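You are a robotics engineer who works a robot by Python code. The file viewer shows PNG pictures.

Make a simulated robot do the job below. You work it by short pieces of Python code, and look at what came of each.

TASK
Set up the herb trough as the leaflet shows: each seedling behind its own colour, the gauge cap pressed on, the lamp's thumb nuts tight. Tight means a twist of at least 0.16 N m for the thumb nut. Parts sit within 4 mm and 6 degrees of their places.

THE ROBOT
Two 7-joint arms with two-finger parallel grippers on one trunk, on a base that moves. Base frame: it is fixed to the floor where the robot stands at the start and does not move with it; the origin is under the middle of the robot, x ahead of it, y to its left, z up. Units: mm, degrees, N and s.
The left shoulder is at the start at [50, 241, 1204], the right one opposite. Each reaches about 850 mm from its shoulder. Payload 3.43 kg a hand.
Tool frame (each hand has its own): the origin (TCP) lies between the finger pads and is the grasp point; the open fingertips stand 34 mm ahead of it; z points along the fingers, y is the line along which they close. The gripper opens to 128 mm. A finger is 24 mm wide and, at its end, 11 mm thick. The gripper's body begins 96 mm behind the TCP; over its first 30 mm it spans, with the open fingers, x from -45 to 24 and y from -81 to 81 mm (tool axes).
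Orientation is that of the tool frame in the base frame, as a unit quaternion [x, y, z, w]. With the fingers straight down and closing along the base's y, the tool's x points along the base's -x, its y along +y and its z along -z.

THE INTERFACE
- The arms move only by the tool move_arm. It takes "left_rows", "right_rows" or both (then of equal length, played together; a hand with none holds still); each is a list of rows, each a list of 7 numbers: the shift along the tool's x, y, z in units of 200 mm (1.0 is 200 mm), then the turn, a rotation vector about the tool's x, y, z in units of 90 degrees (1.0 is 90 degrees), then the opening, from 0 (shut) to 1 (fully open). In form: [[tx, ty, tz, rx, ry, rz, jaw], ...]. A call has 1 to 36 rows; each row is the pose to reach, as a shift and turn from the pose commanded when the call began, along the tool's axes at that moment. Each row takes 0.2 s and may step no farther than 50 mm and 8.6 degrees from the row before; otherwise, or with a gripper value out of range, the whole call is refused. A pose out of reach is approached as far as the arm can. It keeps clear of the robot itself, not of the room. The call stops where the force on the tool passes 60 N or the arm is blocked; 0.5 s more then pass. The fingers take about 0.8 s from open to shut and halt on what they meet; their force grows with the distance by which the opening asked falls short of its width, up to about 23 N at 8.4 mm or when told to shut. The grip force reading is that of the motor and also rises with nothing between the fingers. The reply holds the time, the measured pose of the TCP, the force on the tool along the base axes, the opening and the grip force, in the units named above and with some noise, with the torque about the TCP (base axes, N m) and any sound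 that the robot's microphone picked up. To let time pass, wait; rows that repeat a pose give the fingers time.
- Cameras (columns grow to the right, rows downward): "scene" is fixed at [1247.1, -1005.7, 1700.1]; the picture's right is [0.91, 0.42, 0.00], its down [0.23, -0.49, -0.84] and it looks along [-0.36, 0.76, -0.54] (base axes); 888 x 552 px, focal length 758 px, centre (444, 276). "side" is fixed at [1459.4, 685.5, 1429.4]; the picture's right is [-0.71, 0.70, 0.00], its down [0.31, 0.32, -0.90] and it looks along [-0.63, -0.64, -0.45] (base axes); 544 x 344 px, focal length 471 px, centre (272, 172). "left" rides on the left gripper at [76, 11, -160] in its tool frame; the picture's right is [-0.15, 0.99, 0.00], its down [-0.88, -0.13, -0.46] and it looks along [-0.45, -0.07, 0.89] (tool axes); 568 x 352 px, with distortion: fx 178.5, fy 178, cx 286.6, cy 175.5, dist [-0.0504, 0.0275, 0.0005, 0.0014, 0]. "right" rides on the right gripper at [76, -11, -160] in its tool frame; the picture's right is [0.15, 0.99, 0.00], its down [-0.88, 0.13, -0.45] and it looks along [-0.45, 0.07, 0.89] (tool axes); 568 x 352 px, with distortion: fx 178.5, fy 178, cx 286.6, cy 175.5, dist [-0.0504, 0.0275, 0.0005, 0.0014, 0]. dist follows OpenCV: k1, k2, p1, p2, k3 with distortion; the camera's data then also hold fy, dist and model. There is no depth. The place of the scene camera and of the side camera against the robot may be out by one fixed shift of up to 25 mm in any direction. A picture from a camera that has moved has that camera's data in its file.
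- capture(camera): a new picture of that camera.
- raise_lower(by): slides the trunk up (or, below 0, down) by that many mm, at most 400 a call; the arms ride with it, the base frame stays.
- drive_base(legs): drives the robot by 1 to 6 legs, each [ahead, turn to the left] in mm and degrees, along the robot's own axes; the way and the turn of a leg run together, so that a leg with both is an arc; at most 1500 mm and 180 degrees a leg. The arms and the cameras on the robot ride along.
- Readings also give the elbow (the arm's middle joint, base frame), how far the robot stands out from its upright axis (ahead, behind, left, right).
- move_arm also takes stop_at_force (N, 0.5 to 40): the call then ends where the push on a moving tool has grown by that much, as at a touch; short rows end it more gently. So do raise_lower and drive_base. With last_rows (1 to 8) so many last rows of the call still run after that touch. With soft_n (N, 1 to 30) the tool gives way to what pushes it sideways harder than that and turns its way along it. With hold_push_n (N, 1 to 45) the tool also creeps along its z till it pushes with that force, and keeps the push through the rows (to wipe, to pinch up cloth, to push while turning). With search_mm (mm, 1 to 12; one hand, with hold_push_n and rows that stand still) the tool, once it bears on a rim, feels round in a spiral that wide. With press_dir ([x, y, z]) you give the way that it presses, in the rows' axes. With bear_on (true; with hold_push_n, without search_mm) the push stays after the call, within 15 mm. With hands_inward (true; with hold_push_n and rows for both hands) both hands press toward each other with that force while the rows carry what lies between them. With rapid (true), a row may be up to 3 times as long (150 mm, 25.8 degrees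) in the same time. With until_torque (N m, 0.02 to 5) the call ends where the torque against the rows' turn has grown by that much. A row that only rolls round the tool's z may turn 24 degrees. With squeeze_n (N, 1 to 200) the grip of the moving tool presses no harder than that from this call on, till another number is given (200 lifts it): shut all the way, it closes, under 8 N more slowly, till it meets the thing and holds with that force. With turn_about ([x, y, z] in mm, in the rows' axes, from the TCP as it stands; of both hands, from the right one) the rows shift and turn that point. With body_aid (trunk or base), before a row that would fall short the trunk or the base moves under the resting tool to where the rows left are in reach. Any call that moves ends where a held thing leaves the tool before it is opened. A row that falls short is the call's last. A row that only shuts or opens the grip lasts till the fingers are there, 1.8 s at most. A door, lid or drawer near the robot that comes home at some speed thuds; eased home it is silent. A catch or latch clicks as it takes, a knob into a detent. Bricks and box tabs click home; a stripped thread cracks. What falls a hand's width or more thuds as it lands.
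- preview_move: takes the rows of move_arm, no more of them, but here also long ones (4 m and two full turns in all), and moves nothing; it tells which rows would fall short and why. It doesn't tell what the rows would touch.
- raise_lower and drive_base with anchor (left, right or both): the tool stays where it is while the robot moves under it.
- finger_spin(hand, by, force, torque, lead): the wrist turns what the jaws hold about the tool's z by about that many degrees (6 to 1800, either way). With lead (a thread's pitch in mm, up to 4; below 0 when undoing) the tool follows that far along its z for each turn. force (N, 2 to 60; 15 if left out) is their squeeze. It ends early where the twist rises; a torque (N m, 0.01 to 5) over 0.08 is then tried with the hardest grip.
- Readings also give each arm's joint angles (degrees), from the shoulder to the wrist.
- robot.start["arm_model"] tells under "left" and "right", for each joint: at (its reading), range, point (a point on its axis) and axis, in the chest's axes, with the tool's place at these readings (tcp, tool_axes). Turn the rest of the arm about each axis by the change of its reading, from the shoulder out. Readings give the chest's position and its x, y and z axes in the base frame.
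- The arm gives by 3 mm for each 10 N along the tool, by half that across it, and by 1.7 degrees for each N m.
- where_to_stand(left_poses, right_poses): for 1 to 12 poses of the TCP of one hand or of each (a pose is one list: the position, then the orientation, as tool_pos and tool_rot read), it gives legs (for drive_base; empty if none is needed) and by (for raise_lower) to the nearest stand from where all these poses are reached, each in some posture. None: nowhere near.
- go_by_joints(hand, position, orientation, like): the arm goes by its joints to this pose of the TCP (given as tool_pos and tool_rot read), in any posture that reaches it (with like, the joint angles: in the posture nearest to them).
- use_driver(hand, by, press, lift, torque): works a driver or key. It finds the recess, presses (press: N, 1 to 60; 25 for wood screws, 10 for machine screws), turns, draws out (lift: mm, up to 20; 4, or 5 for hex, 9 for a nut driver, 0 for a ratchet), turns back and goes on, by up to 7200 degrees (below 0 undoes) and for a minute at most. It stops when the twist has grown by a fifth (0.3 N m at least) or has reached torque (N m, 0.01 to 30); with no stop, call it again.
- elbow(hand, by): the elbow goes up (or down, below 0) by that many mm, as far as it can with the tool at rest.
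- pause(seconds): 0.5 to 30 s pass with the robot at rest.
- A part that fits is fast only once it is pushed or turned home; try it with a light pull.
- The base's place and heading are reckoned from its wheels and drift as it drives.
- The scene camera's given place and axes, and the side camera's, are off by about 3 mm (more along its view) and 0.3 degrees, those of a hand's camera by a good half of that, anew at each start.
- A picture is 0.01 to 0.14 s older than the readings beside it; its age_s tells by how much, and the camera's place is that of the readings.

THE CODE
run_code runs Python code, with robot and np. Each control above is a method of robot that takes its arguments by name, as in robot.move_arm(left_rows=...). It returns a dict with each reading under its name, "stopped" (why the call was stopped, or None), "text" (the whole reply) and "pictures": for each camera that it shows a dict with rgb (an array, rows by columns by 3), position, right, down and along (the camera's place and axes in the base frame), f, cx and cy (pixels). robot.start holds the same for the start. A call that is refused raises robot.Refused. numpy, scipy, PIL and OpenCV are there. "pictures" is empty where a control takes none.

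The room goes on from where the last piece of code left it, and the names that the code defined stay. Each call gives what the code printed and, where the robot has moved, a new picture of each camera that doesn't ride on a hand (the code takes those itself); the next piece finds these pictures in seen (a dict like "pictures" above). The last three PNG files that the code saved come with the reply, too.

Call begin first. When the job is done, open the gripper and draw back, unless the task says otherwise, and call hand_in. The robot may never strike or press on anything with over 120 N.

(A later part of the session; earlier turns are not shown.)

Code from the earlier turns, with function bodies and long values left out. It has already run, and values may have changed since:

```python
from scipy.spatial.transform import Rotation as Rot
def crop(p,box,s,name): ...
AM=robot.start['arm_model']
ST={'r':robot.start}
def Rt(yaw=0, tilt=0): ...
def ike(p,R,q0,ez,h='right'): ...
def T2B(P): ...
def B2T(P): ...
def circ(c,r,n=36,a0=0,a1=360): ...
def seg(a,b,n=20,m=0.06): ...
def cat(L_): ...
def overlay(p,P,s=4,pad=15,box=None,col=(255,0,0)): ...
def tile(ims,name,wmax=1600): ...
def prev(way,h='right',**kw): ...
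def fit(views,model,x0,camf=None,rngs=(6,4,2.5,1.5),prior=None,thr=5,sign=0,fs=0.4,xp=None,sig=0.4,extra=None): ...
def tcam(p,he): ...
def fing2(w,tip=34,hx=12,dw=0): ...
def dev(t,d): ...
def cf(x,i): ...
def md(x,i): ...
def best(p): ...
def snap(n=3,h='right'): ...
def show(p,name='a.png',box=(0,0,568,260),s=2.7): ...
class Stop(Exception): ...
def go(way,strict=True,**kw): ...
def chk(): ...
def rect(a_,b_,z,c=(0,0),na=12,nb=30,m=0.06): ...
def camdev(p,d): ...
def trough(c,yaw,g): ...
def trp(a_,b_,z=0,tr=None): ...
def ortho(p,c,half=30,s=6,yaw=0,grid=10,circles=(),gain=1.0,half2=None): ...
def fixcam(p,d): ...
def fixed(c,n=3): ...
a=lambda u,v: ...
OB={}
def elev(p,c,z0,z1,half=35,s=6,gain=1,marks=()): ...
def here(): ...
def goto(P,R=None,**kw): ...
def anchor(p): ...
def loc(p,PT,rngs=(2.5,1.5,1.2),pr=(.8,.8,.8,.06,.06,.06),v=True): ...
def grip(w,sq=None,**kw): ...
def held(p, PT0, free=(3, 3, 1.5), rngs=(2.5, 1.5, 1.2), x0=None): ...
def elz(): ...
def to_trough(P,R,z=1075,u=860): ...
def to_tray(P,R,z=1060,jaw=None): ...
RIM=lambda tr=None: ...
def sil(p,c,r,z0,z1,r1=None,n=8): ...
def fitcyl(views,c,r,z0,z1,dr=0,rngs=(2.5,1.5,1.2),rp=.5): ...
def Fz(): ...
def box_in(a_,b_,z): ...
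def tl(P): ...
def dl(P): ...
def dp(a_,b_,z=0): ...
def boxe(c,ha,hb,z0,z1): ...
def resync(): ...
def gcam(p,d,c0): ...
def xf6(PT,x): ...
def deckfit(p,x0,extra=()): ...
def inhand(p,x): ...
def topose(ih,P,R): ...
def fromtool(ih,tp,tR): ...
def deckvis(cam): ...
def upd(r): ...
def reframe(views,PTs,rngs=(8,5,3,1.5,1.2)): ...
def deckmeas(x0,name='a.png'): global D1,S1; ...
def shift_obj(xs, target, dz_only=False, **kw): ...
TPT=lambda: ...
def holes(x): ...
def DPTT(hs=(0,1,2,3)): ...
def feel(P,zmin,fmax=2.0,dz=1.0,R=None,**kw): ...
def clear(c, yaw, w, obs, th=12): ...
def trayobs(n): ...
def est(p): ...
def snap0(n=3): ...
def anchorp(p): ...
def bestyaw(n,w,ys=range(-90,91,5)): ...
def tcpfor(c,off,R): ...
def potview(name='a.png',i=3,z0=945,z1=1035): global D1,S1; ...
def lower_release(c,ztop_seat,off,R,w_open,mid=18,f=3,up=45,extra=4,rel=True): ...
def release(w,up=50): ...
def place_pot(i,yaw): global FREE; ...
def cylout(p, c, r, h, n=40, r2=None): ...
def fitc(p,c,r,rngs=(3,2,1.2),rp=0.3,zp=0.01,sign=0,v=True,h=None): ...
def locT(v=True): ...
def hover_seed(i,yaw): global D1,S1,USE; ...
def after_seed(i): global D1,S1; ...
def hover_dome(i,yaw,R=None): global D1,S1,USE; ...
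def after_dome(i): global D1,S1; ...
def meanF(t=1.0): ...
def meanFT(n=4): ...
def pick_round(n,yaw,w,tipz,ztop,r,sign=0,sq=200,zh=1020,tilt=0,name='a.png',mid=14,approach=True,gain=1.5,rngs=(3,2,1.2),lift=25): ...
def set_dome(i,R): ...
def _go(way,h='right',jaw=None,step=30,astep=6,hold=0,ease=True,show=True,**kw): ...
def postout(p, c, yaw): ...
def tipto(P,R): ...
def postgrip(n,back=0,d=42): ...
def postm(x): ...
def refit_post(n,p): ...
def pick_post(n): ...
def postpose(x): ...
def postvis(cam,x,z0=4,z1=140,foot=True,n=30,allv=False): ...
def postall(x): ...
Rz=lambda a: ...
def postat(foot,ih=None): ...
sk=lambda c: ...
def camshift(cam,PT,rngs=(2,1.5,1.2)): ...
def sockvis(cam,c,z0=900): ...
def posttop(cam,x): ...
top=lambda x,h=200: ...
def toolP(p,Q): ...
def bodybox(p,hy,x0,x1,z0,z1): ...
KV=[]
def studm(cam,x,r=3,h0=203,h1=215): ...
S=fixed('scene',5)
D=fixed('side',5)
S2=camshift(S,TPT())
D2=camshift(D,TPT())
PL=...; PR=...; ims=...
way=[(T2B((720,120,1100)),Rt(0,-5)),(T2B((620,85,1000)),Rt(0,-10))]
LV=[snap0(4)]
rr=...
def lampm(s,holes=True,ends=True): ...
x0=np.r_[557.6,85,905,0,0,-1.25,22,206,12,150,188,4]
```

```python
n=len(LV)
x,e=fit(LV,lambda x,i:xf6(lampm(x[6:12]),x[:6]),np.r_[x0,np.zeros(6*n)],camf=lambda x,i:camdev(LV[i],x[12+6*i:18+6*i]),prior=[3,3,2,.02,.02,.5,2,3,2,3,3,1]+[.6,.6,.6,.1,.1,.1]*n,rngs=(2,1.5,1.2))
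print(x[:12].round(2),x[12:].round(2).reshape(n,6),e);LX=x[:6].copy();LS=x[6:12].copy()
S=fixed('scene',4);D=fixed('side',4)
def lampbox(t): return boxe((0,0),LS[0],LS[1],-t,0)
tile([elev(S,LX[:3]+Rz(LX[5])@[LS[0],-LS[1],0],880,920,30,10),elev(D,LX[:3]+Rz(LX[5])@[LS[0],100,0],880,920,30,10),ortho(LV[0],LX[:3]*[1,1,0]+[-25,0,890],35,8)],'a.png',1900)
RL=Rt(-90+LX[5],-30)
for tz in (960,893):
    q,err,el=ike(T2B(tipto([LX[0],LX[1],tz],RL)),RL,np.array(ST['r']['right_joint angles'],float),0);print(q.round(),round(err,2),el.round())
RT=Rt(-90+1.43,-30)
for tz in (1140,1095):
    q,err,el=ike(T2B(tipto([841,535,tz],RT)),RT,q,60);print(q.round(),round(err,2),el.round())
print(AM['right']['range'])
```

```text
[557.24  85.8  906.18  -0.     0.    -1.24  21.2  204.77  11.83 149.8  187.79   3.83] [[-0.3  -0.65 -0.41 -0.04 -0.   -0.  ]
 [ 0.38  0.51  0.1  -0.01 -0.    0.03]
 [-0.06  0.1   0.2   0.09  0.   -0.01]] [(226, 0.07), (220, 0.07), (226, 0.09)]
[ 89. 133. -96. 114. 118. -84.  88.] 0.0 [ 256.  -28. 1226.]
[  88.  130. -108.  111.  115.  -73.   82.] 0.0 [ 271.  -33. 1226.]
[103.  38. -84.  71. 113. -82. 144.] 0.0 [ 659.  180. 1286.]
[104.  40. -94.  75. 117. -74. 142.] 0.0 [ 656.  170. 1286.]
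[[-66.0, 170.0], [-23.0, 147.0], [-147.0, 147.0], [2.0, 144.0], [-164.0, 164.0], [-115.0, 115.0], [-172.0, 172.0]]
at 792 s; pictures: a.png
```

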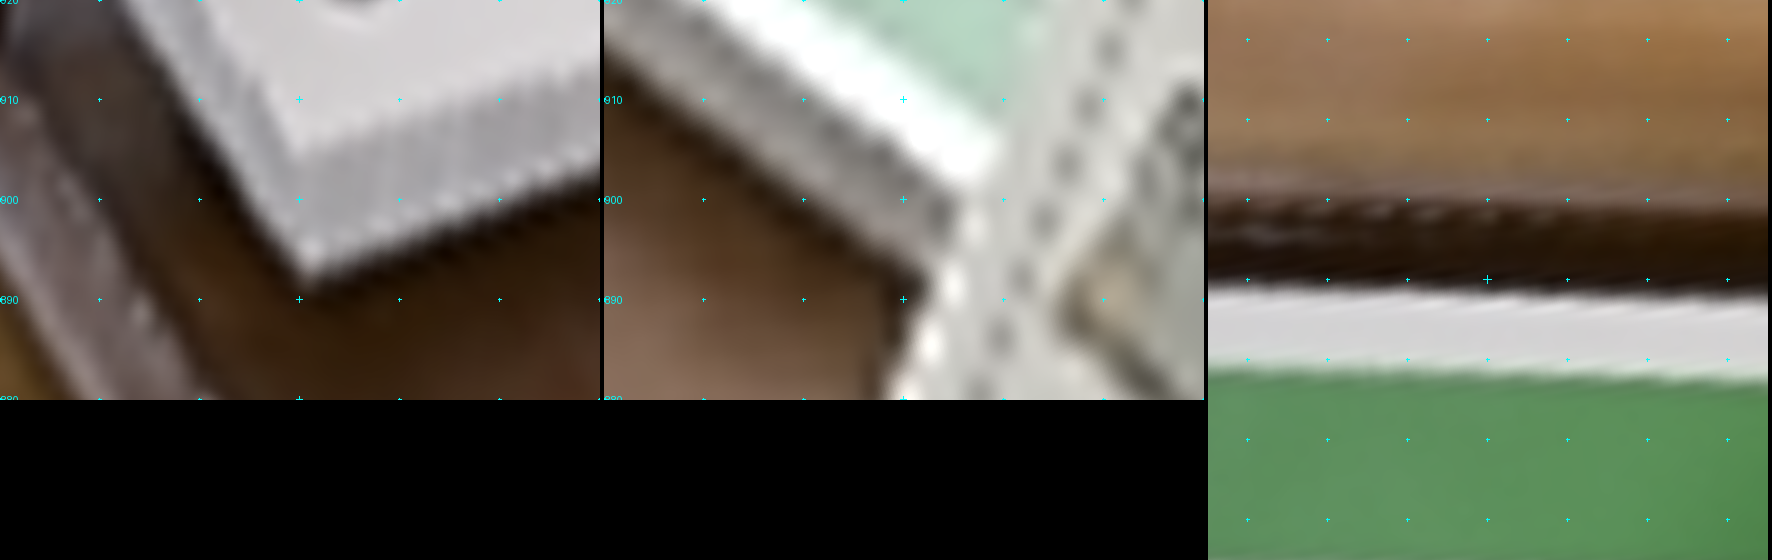

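```python
ims=[]
for z in (888,894,900):
    for v_ in (LV[1],LV[2],LV[0]): ims.append(ortho(v_,np.array([600,295,z]),12,8,half2=30,gain=(2.2,2.2,1.3)[len(ims)%3]))
tile(ims,'a.png',1500)
tile([ortho(v_,np.array([528,85,894]),22,8,half2=30,gain=g_) for v_,g_ in zip(LV,(1.6,2.8,2.8))],'b.png')
crop(S,(190,310,270,375),14,'c.png')
```

```text
at 792 s; pictures: a.png, b.png, c.png
```

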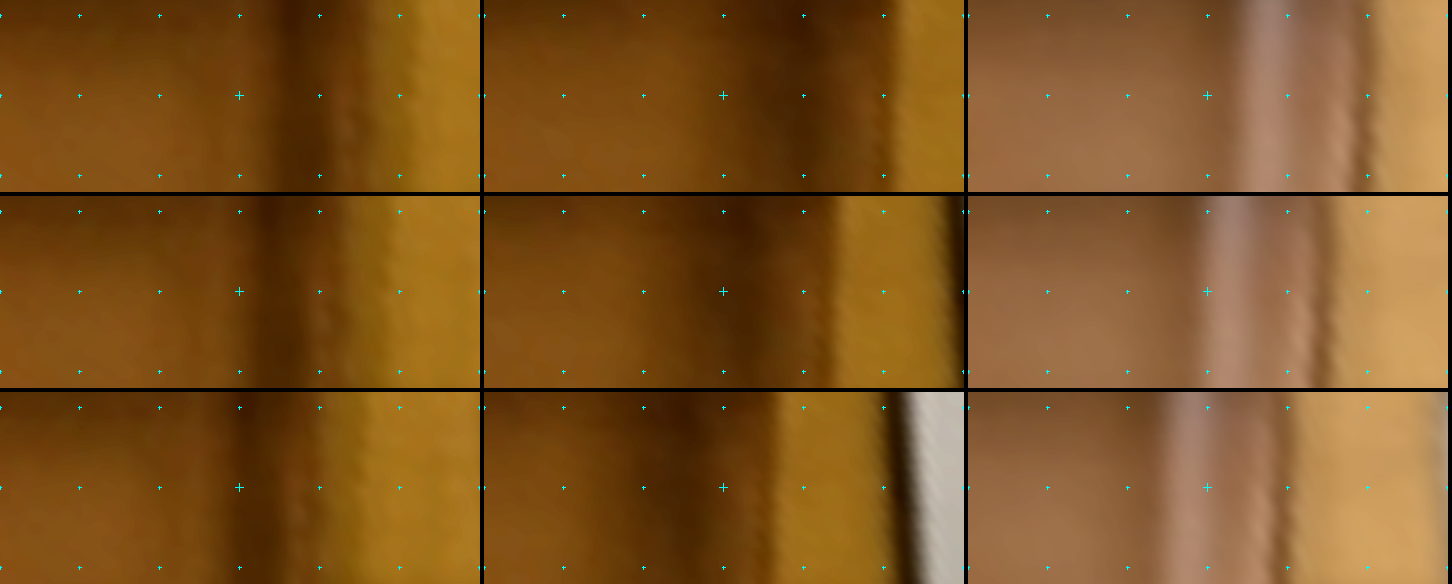

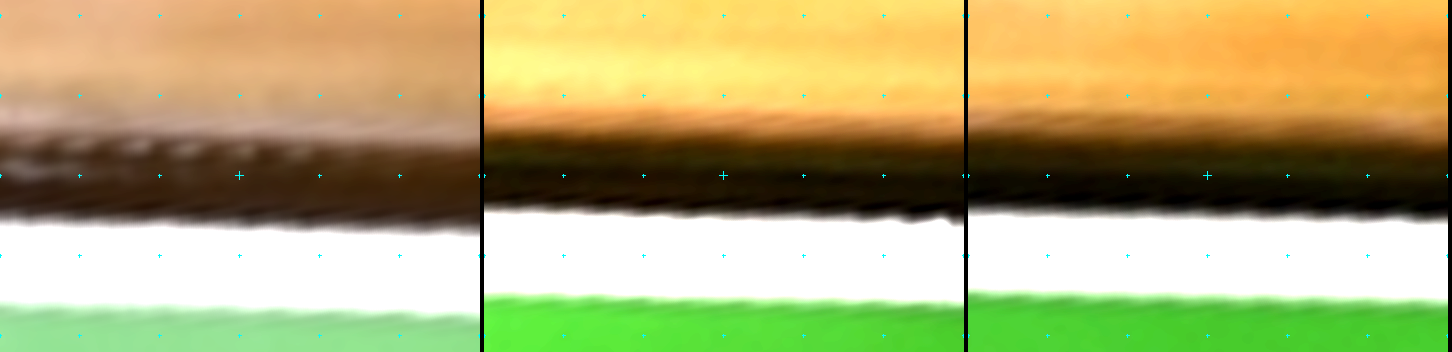

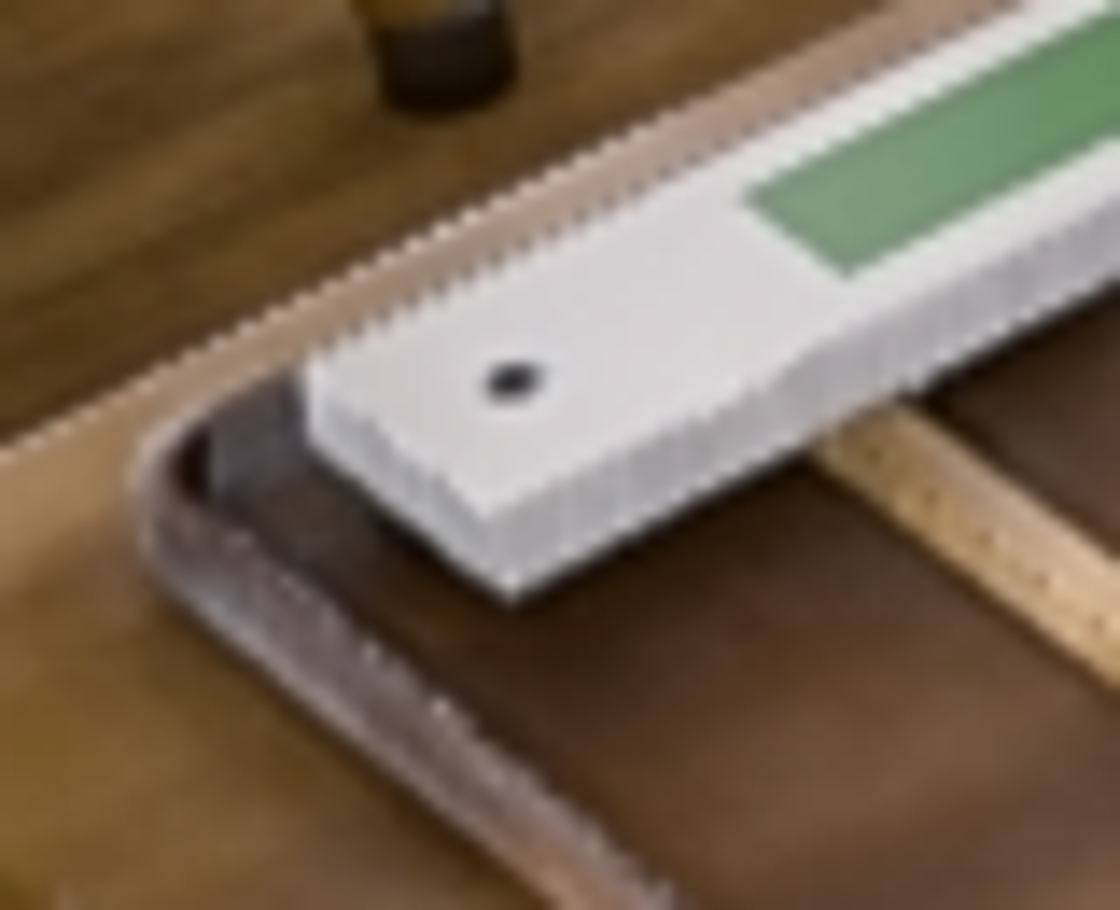

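```python
LS=np.array([21.1,205,11.9,150,188,3.9]);LX[2]=905.7
RV=Rt(-90+LX[5],0)
way=[(T2B((610,60,1000)),Rt(-45,0)),(T2B((LX[0],LX[1],975)),RV)]
rr=prev(way);assert 'every row' in rr['text']
go(way,step=20,hold=2,jaw=56/128)
def lampfit(p,x0,pr=(2,1.5,.3,.01,.01,.4),v=True,rngs=(2.5,1.5,1.2)):
    x,e=fit([p],lambda x,i:xf6(lampm(LS),x),x0,prior=pr,rngs=rngs)
    if v: print('lamp',x.round(2),e)
    return x
p=snap0();x=lampfit(p,LX);anchorp(p);show(p,'a.png');overlay(p,xf6(lampm(LS),x)[0],4,box=(200,0,380,220)).save('b.png')
```

```text
every row is in reach
t=797.0 uvz=[557.7  87.7 973.8] yaw=-91.2 z=[-0.     0.003 -1.   ] F=[-0.5 -0.3 -0.1] T=[-0.02 -0.01 -0.01] w=56.2 gf=0.0 el=[ 285.  -33. 1182.] q=[ 104.  129. -102.  137.   84.  -96.  119.] chz=1229.0 stop=None
lamp [557.12  86.03 905.62  -0.     0.    -1.24] [(132, 0.08)]
at 797 s; pictures: scene, side, a.png, b.png
```

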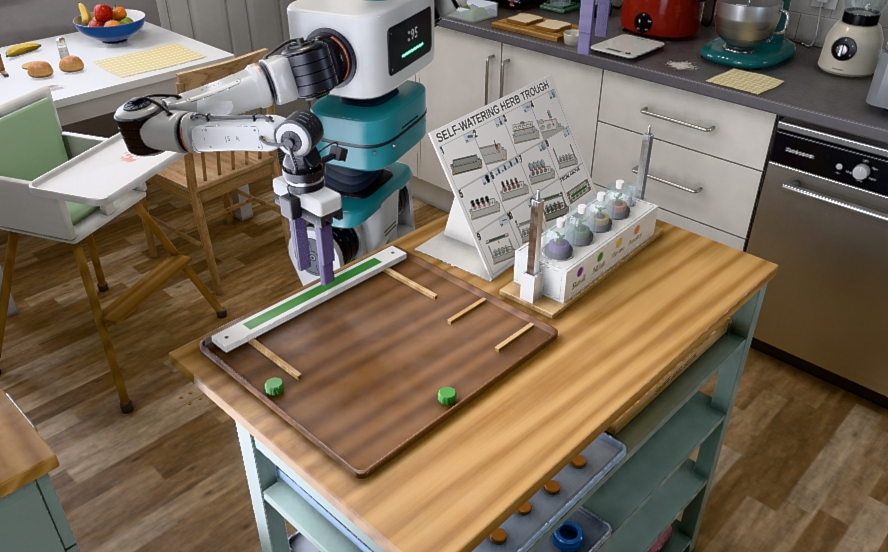

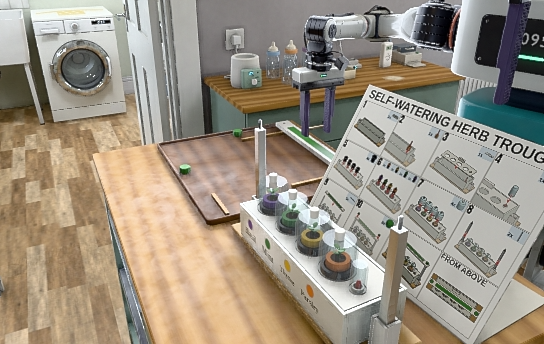

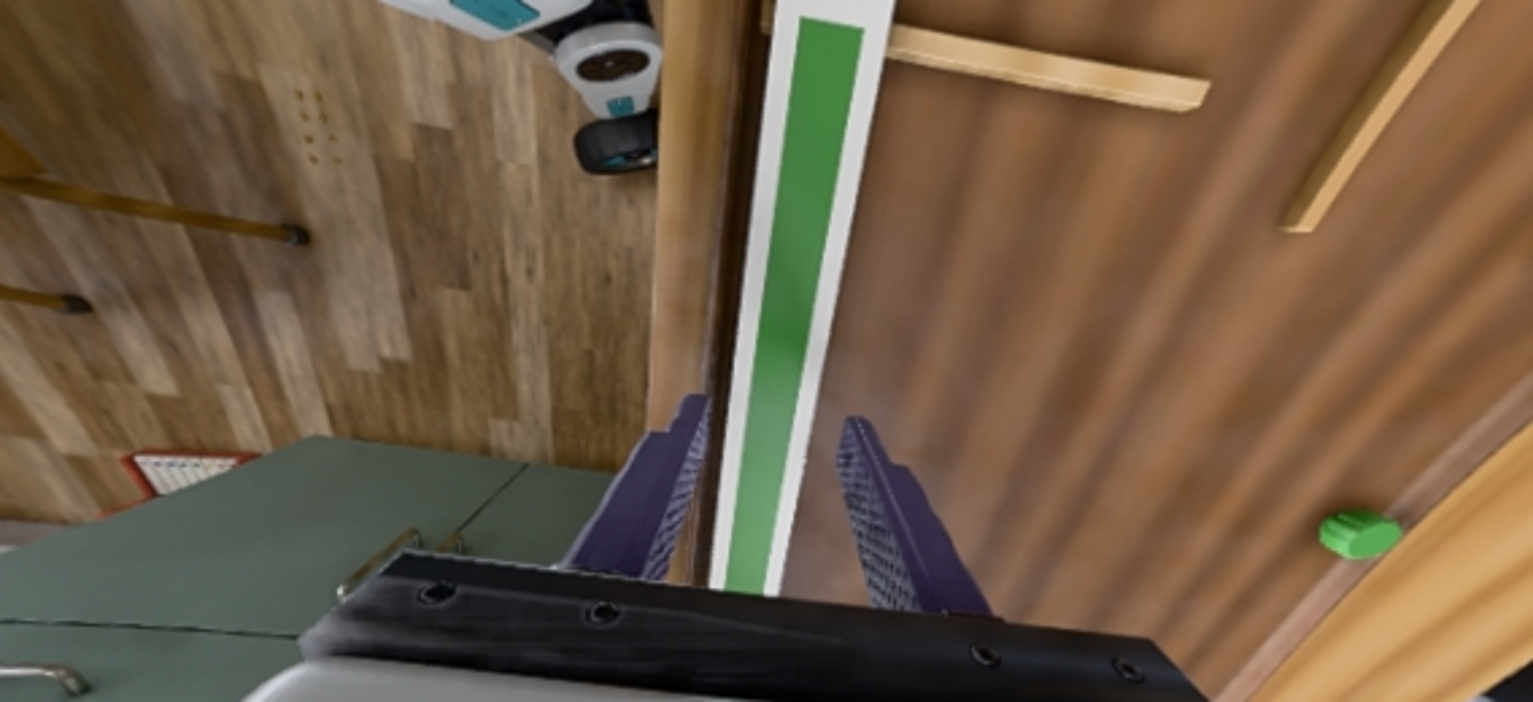

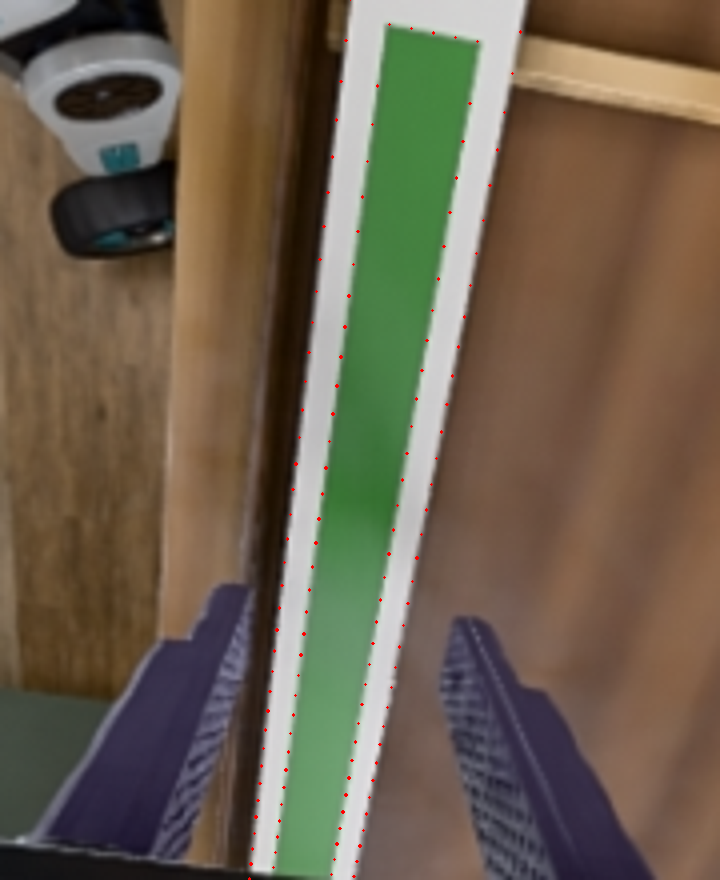

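```python
goto([x[0],x[1],912+34],hold=2,show=False,step=12)
p=snap0();x=lampfit(p,x);anchorp(p)
r=goto([x[0],x[1],897+34],hold=2,stop_at_force=3,step=3,ease=False)
p=snap0();x=lampfit(p,x);print(B2T(p['tp']))
if r['stopped']: raise Stop('touch')
F0,T0=meanFT(2)
grip(0,200);h0=here()
goto(h0+[0,0,10],step=4,hold=2);F,T_=meanFT(2);print((F-F0).round(2),(T_-T0).round(3))
S=fixed('scene');crop(S,(190,220,440,375),5,'a.png')
```

```text
lamp [557.61  86.02 905.65  -0.     0.    -1.25] [(114, 0.09)]
t=800.3 uvz=[557.3  86.2 930. ] yaw=-91.2 z=[-0.     0.003 -1.   ] F=[-0.2 -0.1  0.9] T=[ 0.02 -0.02  0.03] w=56.2 gf=0.1 el=[ 285.  -34. 1182.] q=[ 102.  129. -110.  136.   78.  -88.  118.] chz=1225.0 stop=None
lamp [557.3   86.03 905.34  -0.     0.    -1.27] [(106, 0.11)]
[557.37345562  87.03374443 930.40521292]
t=802.5 uvz=[557.2  86.3 930.1] yaw=-91.2 z=[-0.     0.003 -1.   ] F=[-1.  -0.   0.2] T=[-0.01 -0.04 -0.02] w=41.7 gf=23.1 el=[ 285.  -34. 1182.] q=[ 102.  129. -110.  136.   78.  -88.  118.] chz=1225.0 stop=None
t=804.0 uvz=[558.1  85.6 940.8] yaw=-91.2 z=[-0.     0.003 -1.   ] F=[ 0.6 -0.2 -1.4] T=[-0.02 -0.03 -0.02] w=41.7 gf=23.3 el=[ 279.  -30. 1181.] q=[ 103.  129. -108.  136.   79.  -90.  118.] chz=1225.7 stop=None
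[ 0.45  0.24 -1.95] [-0.019  0.01   0.03 ]
at 805 s; pictures: scene, side, a.png
```

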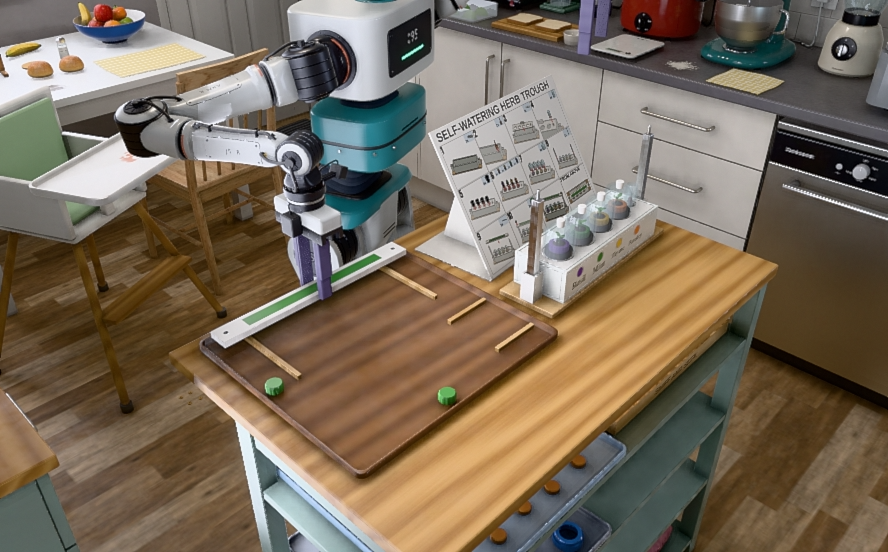

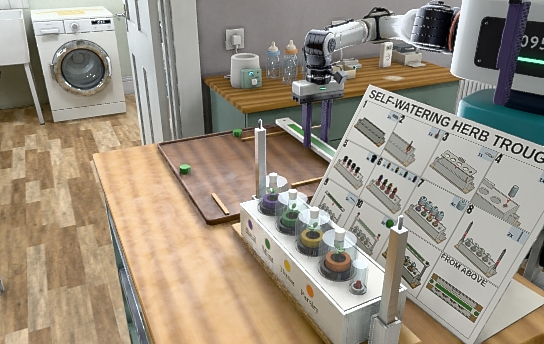

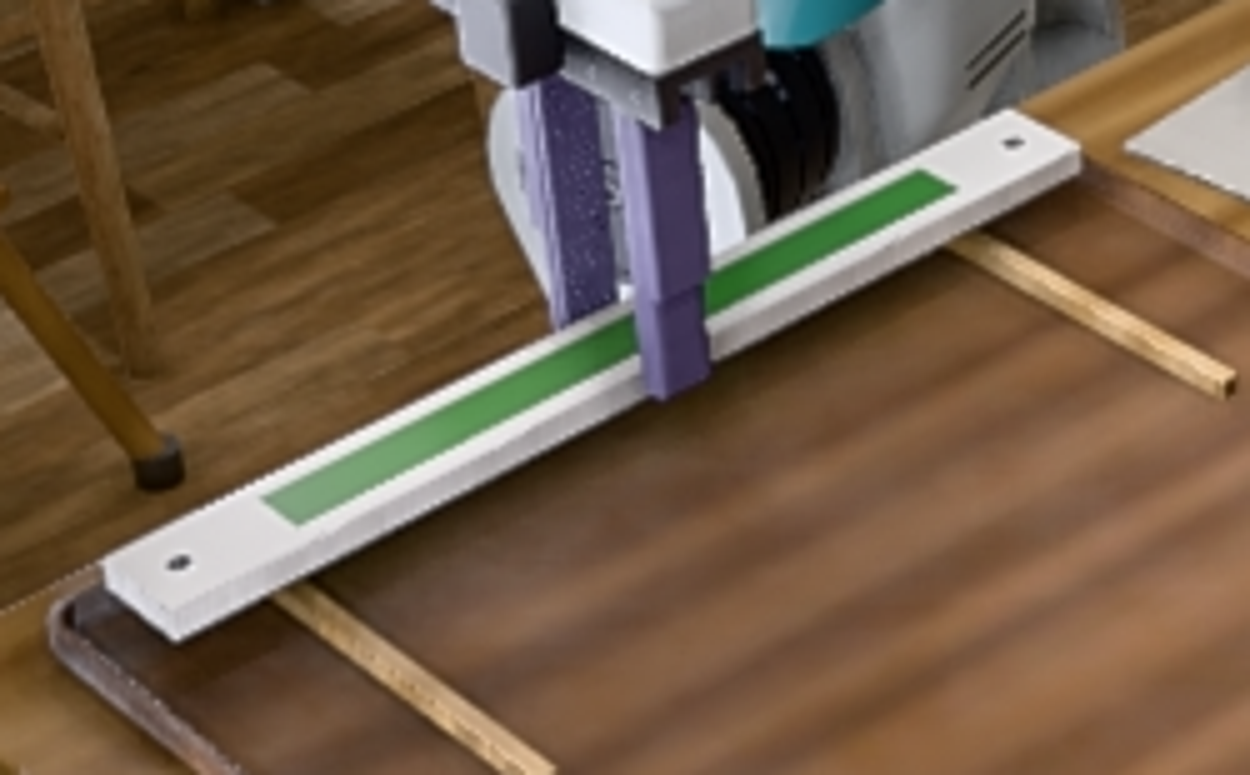

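```python
goto(h0+[45,-1.5,10],step=10,hold=1,show=False)
r=goto(h0+[45,-1.5,-3],step=2,ease=False,hold=1,stop_at_force=4)
grip(60,200);goto(here()+[0,0,30],step=10,hold=1,show=False)
LX2=x+[45.5,-1.5,0,0,0,0];RL=Rt(-90+LX2[5],-28)
way=[(T2B(tipto([LX2[0],LX2[1],925],RL)),RL)];rr=prev(way);assert 'every row' in rr['text']
go(way,step=15,astep=5,hold=2)
p=snap0();x=lampfit(p,LX2,pr=(3,3,.3,.01,.01,.6),rngs=(4,2.5,1.5,1.2));anchorp(p);overlay(p,xf6(lampm(LS),x)[0],4,box=(200,0,380,220)).save('b.png')
```

```text
t=809.0 uvz=[603.3  84.5 931.5] yaw=-91.2 z=[-0.     0.003 -1.   ] F=[0.7 0.1 0.6] T=[ 0.02 -0.03  0.03] w=41.7 gf=23.5 el=[ 331.  -42. 1184.] q=[ 104.  120. -111.  128.   79.  -87.  120.] chz=1224.9 stop=stopped in row 8 (right hand): the force on the tool changed by as much as was asked; the commanded pose now lies on the row's line, as far along as the tool got
   > stopped in row 8 (right hand): the force on the tool changed by as much as was asked; the commanded pose now lies on the row's line, as far along as the tool got
t=810.1 uvz=[603.3  84.4 931.5] yaw=-91.2 z=[ 0.001  0.002 -1.   ] F=[-0.6  0.7  0.2] T=[-0.01 -0.01  0.02] w=59.6 gf=0.0 el=[ 331.  -42. 1184.] q=[ 104.  120. -111.  128.   79.  -87.  120.] chz=1224.9 stop=None
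every row is in reach
t=813.7 uvz=[601.6  69.1 955.3] yaw=-91.3 z=[ 0.015  0.47  -0.882] F=[0.2 0.8 0.2] T=[ 0.01 -0.01  0.01] w=59.6 gf=0.0 el=[ 296.  -31. 1155.] q=[ 112.  128. -109.  108.  105.  -90.   94.] chz=1224.7 stop=None
lamp [602.28  84.87 905.32  -0.     0.    -1.2 ] [(145, 0.07)]
at 814 s; pictures: scene, side, b.png
```

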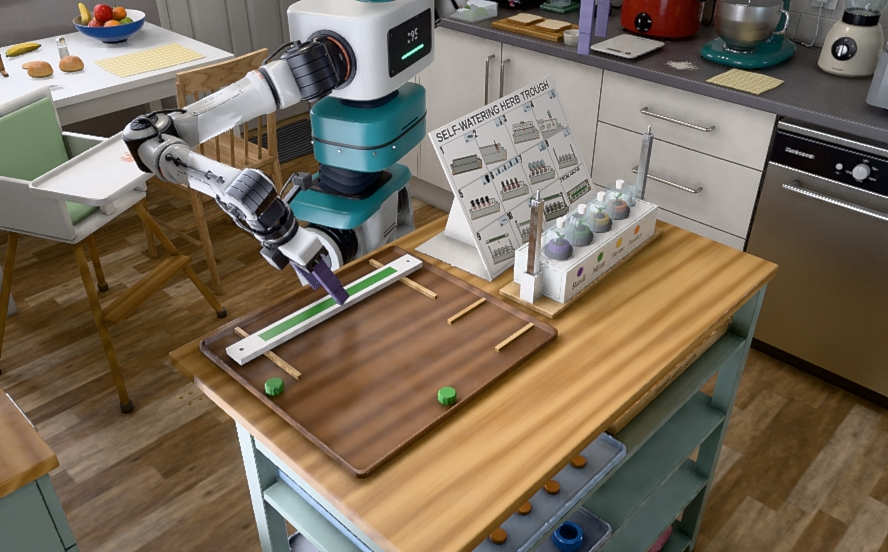

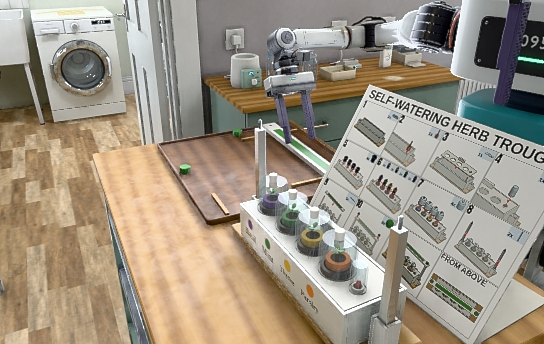

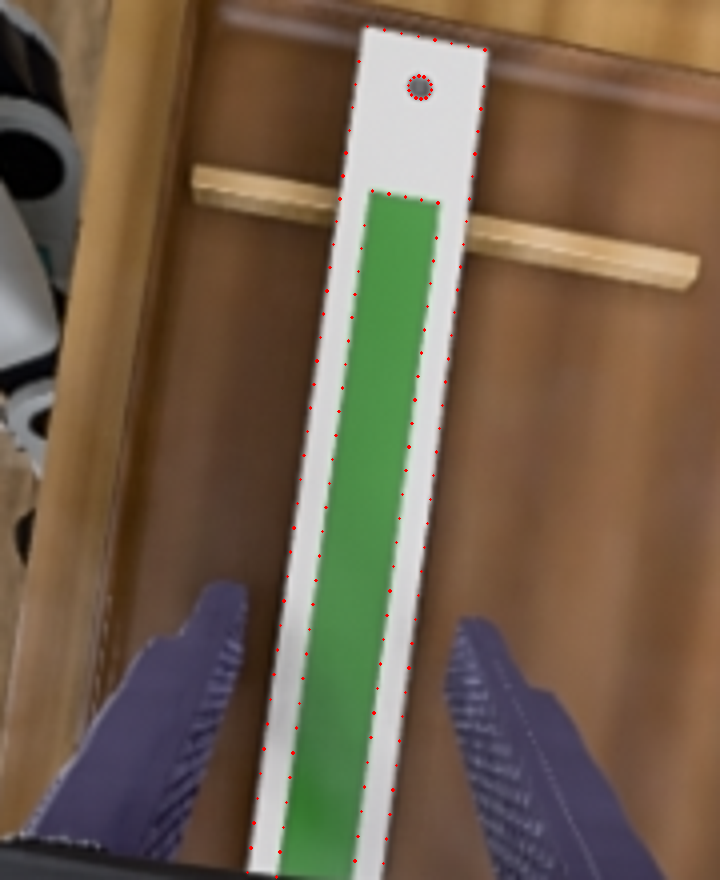

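```python
tg=lambda x:tipto([x[0],x[1]+4,894],RL)
r=goto(tg(x),RL,hold=2,stop_at_force=3,step=4,ease=False)
if r['stopped']: raise Stop('touch')
p=snap0();x=lampfit(p,x);e=tg(x)-B2T(p['tp']);print('err',e.round(2))
if abs(e[0])>0.8 or abs(e[2])>1.2: anchorp(p);goto(tg(x),hold=2,show=False)
grip(0,200);p0=snap0(4);x=lampfit(p0,x);IHL=inhand(p0,x);print(IHL)
h0=here();goto(h0+[0,0,30],step=6,hold=2)
p=snap0(4);xs=fromtool(IHL,p['tp'],p['tR']);print(xs.round(2));x=lampfit(p,xs,pr=(1,1,.5,1,.3,.4));overlay(p,xf6(lampm(LS),xs)[0],4,box=(200,0,380,220)).save('b.png')
```

```text
t=815.9 uvz=[601.5  72.1 922.8] yaw=-91.4 z=[ 0.011  0.473 -0.881] F=[0.  0.3 0.1] T=[-0.01 -0.03  0.  ] w=59.6 gf=0.1 el=[ 301.  -30. 1150.] q=[ 113.  128. -116.  107.  103.  -86.   92.] chz=1227.0 stop=None
lamp [602.89  84.45 905.13  -0.     0.    -1.24] [(119, 0.09)]
err [ 0.09 -0.04  0.43]
t=817.1 uvz=[601.6  72.2 922.8] yaw=-91.5 z=[ 0.011  0.474 -0.881] F=[ 0.7  0.1 -0.6] T=[-0.02 -0.03 -0.01] w=41.5 gf=22.9 el=[ 301.  -30. 1150.] q=[ 113.  128. -116.  107.  103.  -86.   92.] chz=1227.0 stop=None
lamp [602.86  84.58 904.96  -0.     0.    -1.27] [(105, 0.08)]
(array([ 1.79996221,  0.05405188, 22.16742361]), array([[ 0.00151713,  0.88127917,  0.4725936 ],
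       [ 0.99999872, -0.0015805 , -0.00026294],
       [ 0.00051521,  0.4725934 , -0.88128044]]))
t=819.0 uvz=[602.   71.4 954.4] yaw=-91.4 z=[ 0.011  0.473 -0.881] F=[ 0.4 -0.3 -1.5] T=[-0.03  0.    0.02] w=41.5 gf=22.7 el=[ 301.  -34. 1156.] q=[ 112.  127. -110.  108.  105.  -90.   94.] chz=1227.0 stop=None
[603.22  84.24 935.8   -0.     0.01  -1.25]
lamp [603.24  84.78 935.7   -0.18   0.04  -1.25] [(105, 0.07)]
at 819 s; pictures: scene, side, b.png
```

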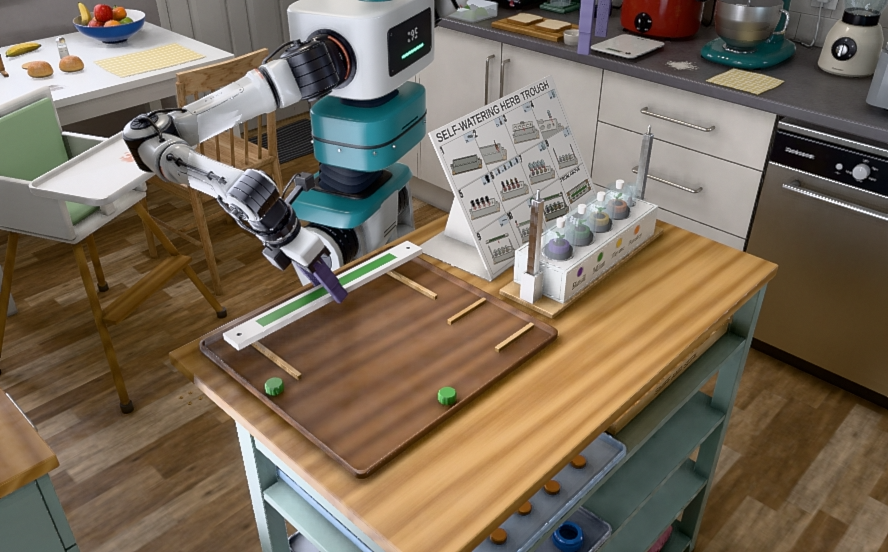

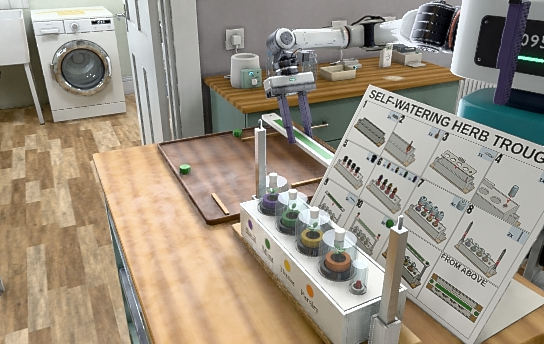

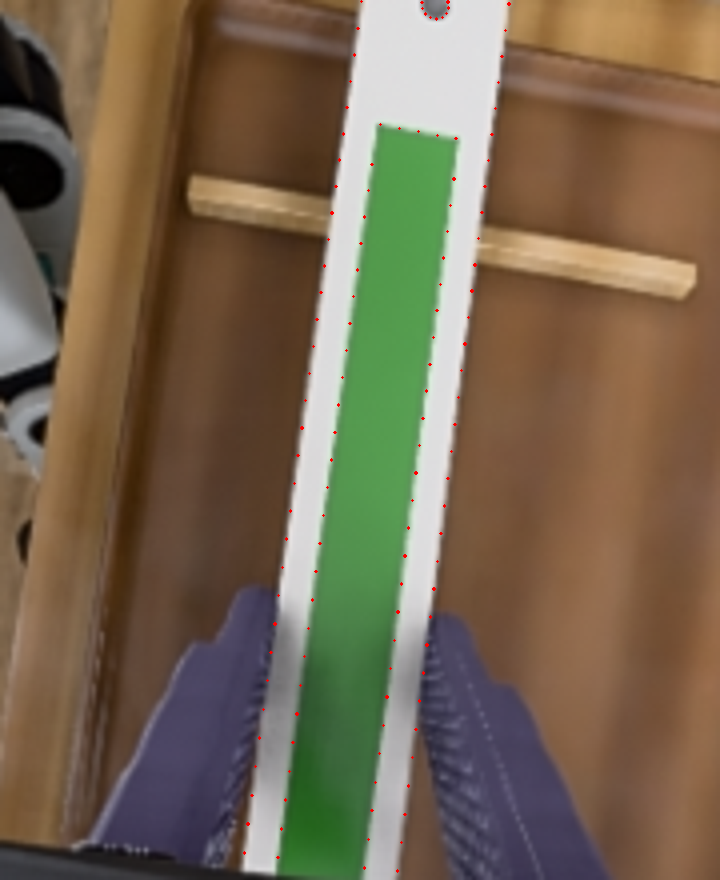

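```python
IHL=inhand(p,(x+xs)/2)
STR,STL=np.array([845.4,346.1]),np.array([836.5,723.5])
LC=(STR+STL)/2;LY=np.degrees(np.arctan2(-(STL-STR)[0],(STL-STR)[1]));print(LC,LY)
def lampat(P,yaw=None,pitch=0): 
    P_,R_=topose(IHL,P,Rz(LY if yaw is None else yaw)@Rot.from_euler('x',pitch,degrees=True).as_matrix());return T2B(P_),R_
way=[lampat((660,70,1020),-1.2),lampat((780,70,1160),0),lampat((850,120,1165))]
rr=prev(way);assert 'every row' in rr['text']
go(way,step=22)
way=[lampat((LC[0],LC[1],1165))]
rr=prev(way);assert 'every row' in rr['text']
go(way,step=22,hold=1)
go([lampat((LC[0],LC[1],1138))],step=8,hold=2)
p=snap0(4);show(p,'a.png')
```

```text
[840.95 534.8 ] 1.3509219386405944
every row is in reach
t=824.2 uvz=[ 849.8  105.5 1185.2] yaw=-89.2 z=[-0.005  0.478 -0.878] F=[ 0.3  0.2 -1.5] T=[-0.06  0.    0.01] w=41.5 gf=22.7 el=[ 572.   42. 1289.] q=[ 120.   66. -102.   43.  116. -111.   94.] chz=1223.6 stop=None
every row is in reach
t=828.9 uvz=[ 840.9  520.7 1184.8] yaw=-89.2 z=[-0.005  0.478 -0.878] F=[ 0.2 -0.7 -2.3] T=[-0.04 -0.   -0.01] w=41.5 gf=22.4 el=[ 647.  186. 1330.] q=[114.  35. -99.  68. 124. -79. 141.] chz=1223.5 stop=None
t=830.5 uvz=[ 842.2  519.3 1158.6] yaw=-89.2 z=[-0.007  0.475 -0.88 ] F=[-0.1  0.5 -2. ] T=[-0.02 -0.01 -0.02] w=41.5 gf=23.3 el=[ 650.  184. 1315.] q=[ 111.   37. -100.   71.  122.  -76.  141.] chz=1223.5 stop=None
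at 831 s; pictures: scene, side, a.png
```

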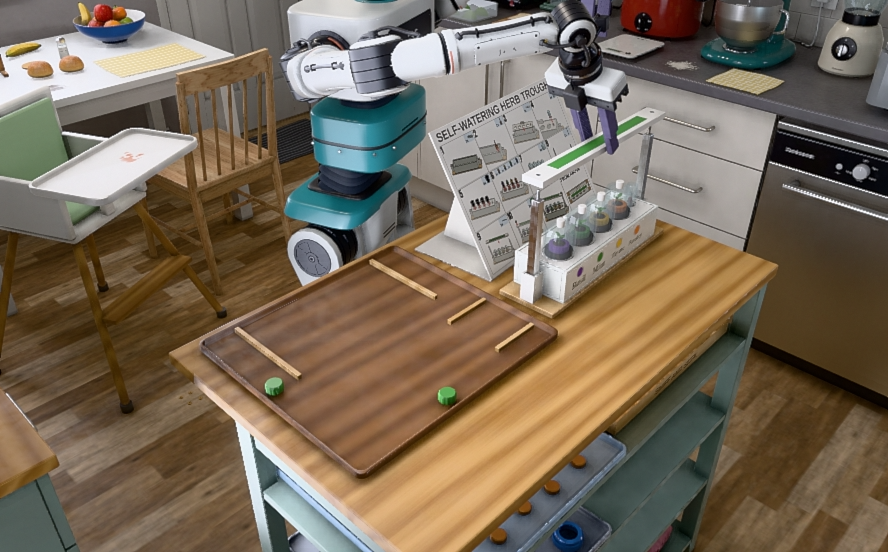

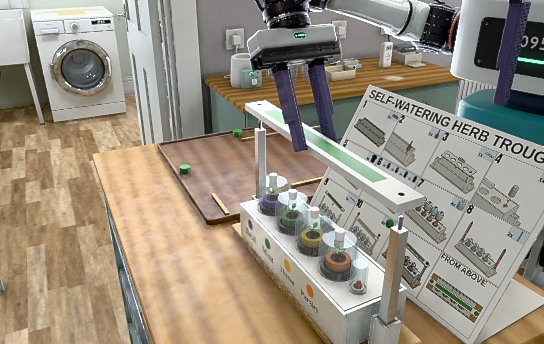

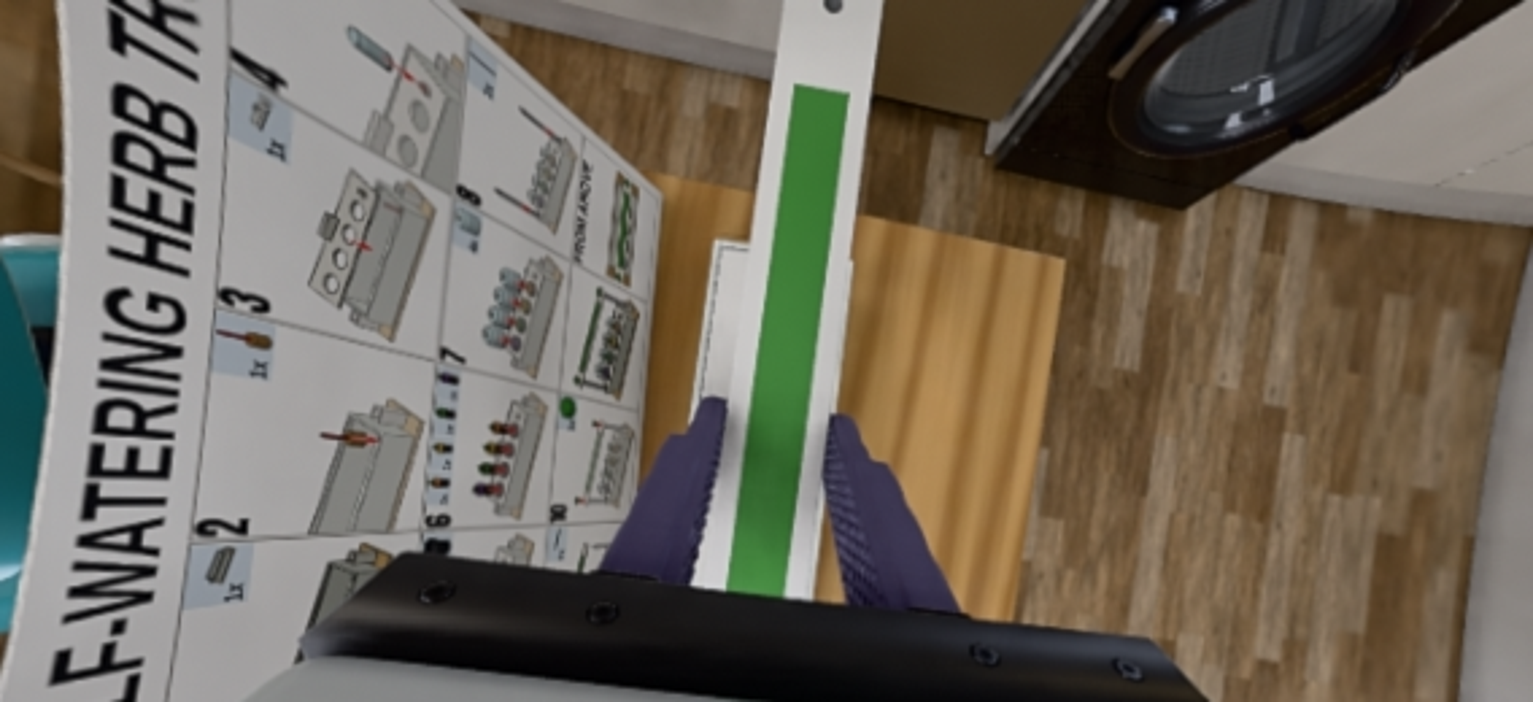

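```python
LT=12.0
def lampvis(cam,x,T=None):
    T=LT if T is None else T
    R=Rot.from_rotvec(np.radians(x[3:6])).as_matrix();c=R.T@(B2T(cam['position'])-x[:3]);sx,sy=np.sign(c[0]),np.sign(c[1]);hw,hl=LS[:2]
    P,Tn=cat([lampm(LS),seg([sx*hw,-hl,-T],[sx*hw,hl,-T],50,.03),seg([-hw,sy*hl,-T],[hw,sy*hl,-T],8,.1),seg([-sx*hw,sy*hl,-T],[-sx*hw,sy*hl,0],3,.25),seg([sx*hw,-sy*hl,-T],[sx*hw,-sy*hl,0],3,.25)])
    if cam['f']>600: m=(P[:,1]>60)|(P[:,1]<-35)
    else: m=(P[:,1]>25)|(P[:,1]<-85)
    return xf6((P[m],Tn[m]),x)
def holes_of(x,z=-12): return [x[:3]+Rot.from_rotvec(np.radians(x[3:])).apply([0,k*188,z]) for k in(-1,1)]
def lampmeas(pic=True,n=5):
    global S2,D2,p
    p=snap0(4);xs=fromtool(IHL,p['tp'],p['tR']);xh=lampfit(p,xs,pr=(.5,.5,.3,1,.3,.4),v=False)
    S=fixed('scene',n);D=fixed('side',n);S2=camshift(S,TPT());D2=camshift(D,TPT());VS=[S2,D2]
    x,e=fit(VS,lambda x,i:lampvis(VS[i],x),xh,prior=[5,5,5,1,.3,1],rngs=(2,1.5,1.2))
    print('hand ',xh.round(2),[h_.round(1) for h_ in holes_of(xh)]);print('fixed',x.round(2),e,[h_.round(1) for h_ in holes_of(x)])
    if pic: tile([overlay(c_,lampvis(c_,x)[0],7,14) for c_ in VS],'a.png',1500)
    return xh,x
xh,x=lampmeas()
VS=[S2,D2]
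for nm,x0 in(('R',PR),('L',PL)):
    y,e=fit(VS,lambda y,i:postvis(VS[i],y,z0=120,z1=(175,195)[i],foot=False),x0,prior=[.3,.3,.01,1,1,.3],rngs=(2,1.5,1.2));print(nm,y.round(2),top(y,215).round(2),e)
```

```text
camshift [-0.5   0.09] [(109, 0.16)]
camshift [-0.18  0.12] [(100, 0.1)]
hand  [ 841.99  532.7  1139.43   -0.04    0.06    1.12] [array([ 845.7,  344.7, 1127.5]), array([ 838.3,  720.7, 1127.3])]
fixed [ 841.3   529.6  1139.3     0.04   -0.14    1.59] [(211, 0.42), (203, 0.33)] [array([ 846.5,  341.7, 1127.2]), array([ 836.1,  717.5, 1127.4])]
R [845.61 346.09 892.78   0.04  -0.     3.35] [ 845.62  345.93 1107.78] [(58, 0.35), (60, 0.13)]
L [836.07 722.81 893.91  -0.    -0.05   0.13] [ 835.88  722.81 1108.91] [(58, 0.31), (55, 0.37)]
at 831 s; pictures: a.png
```

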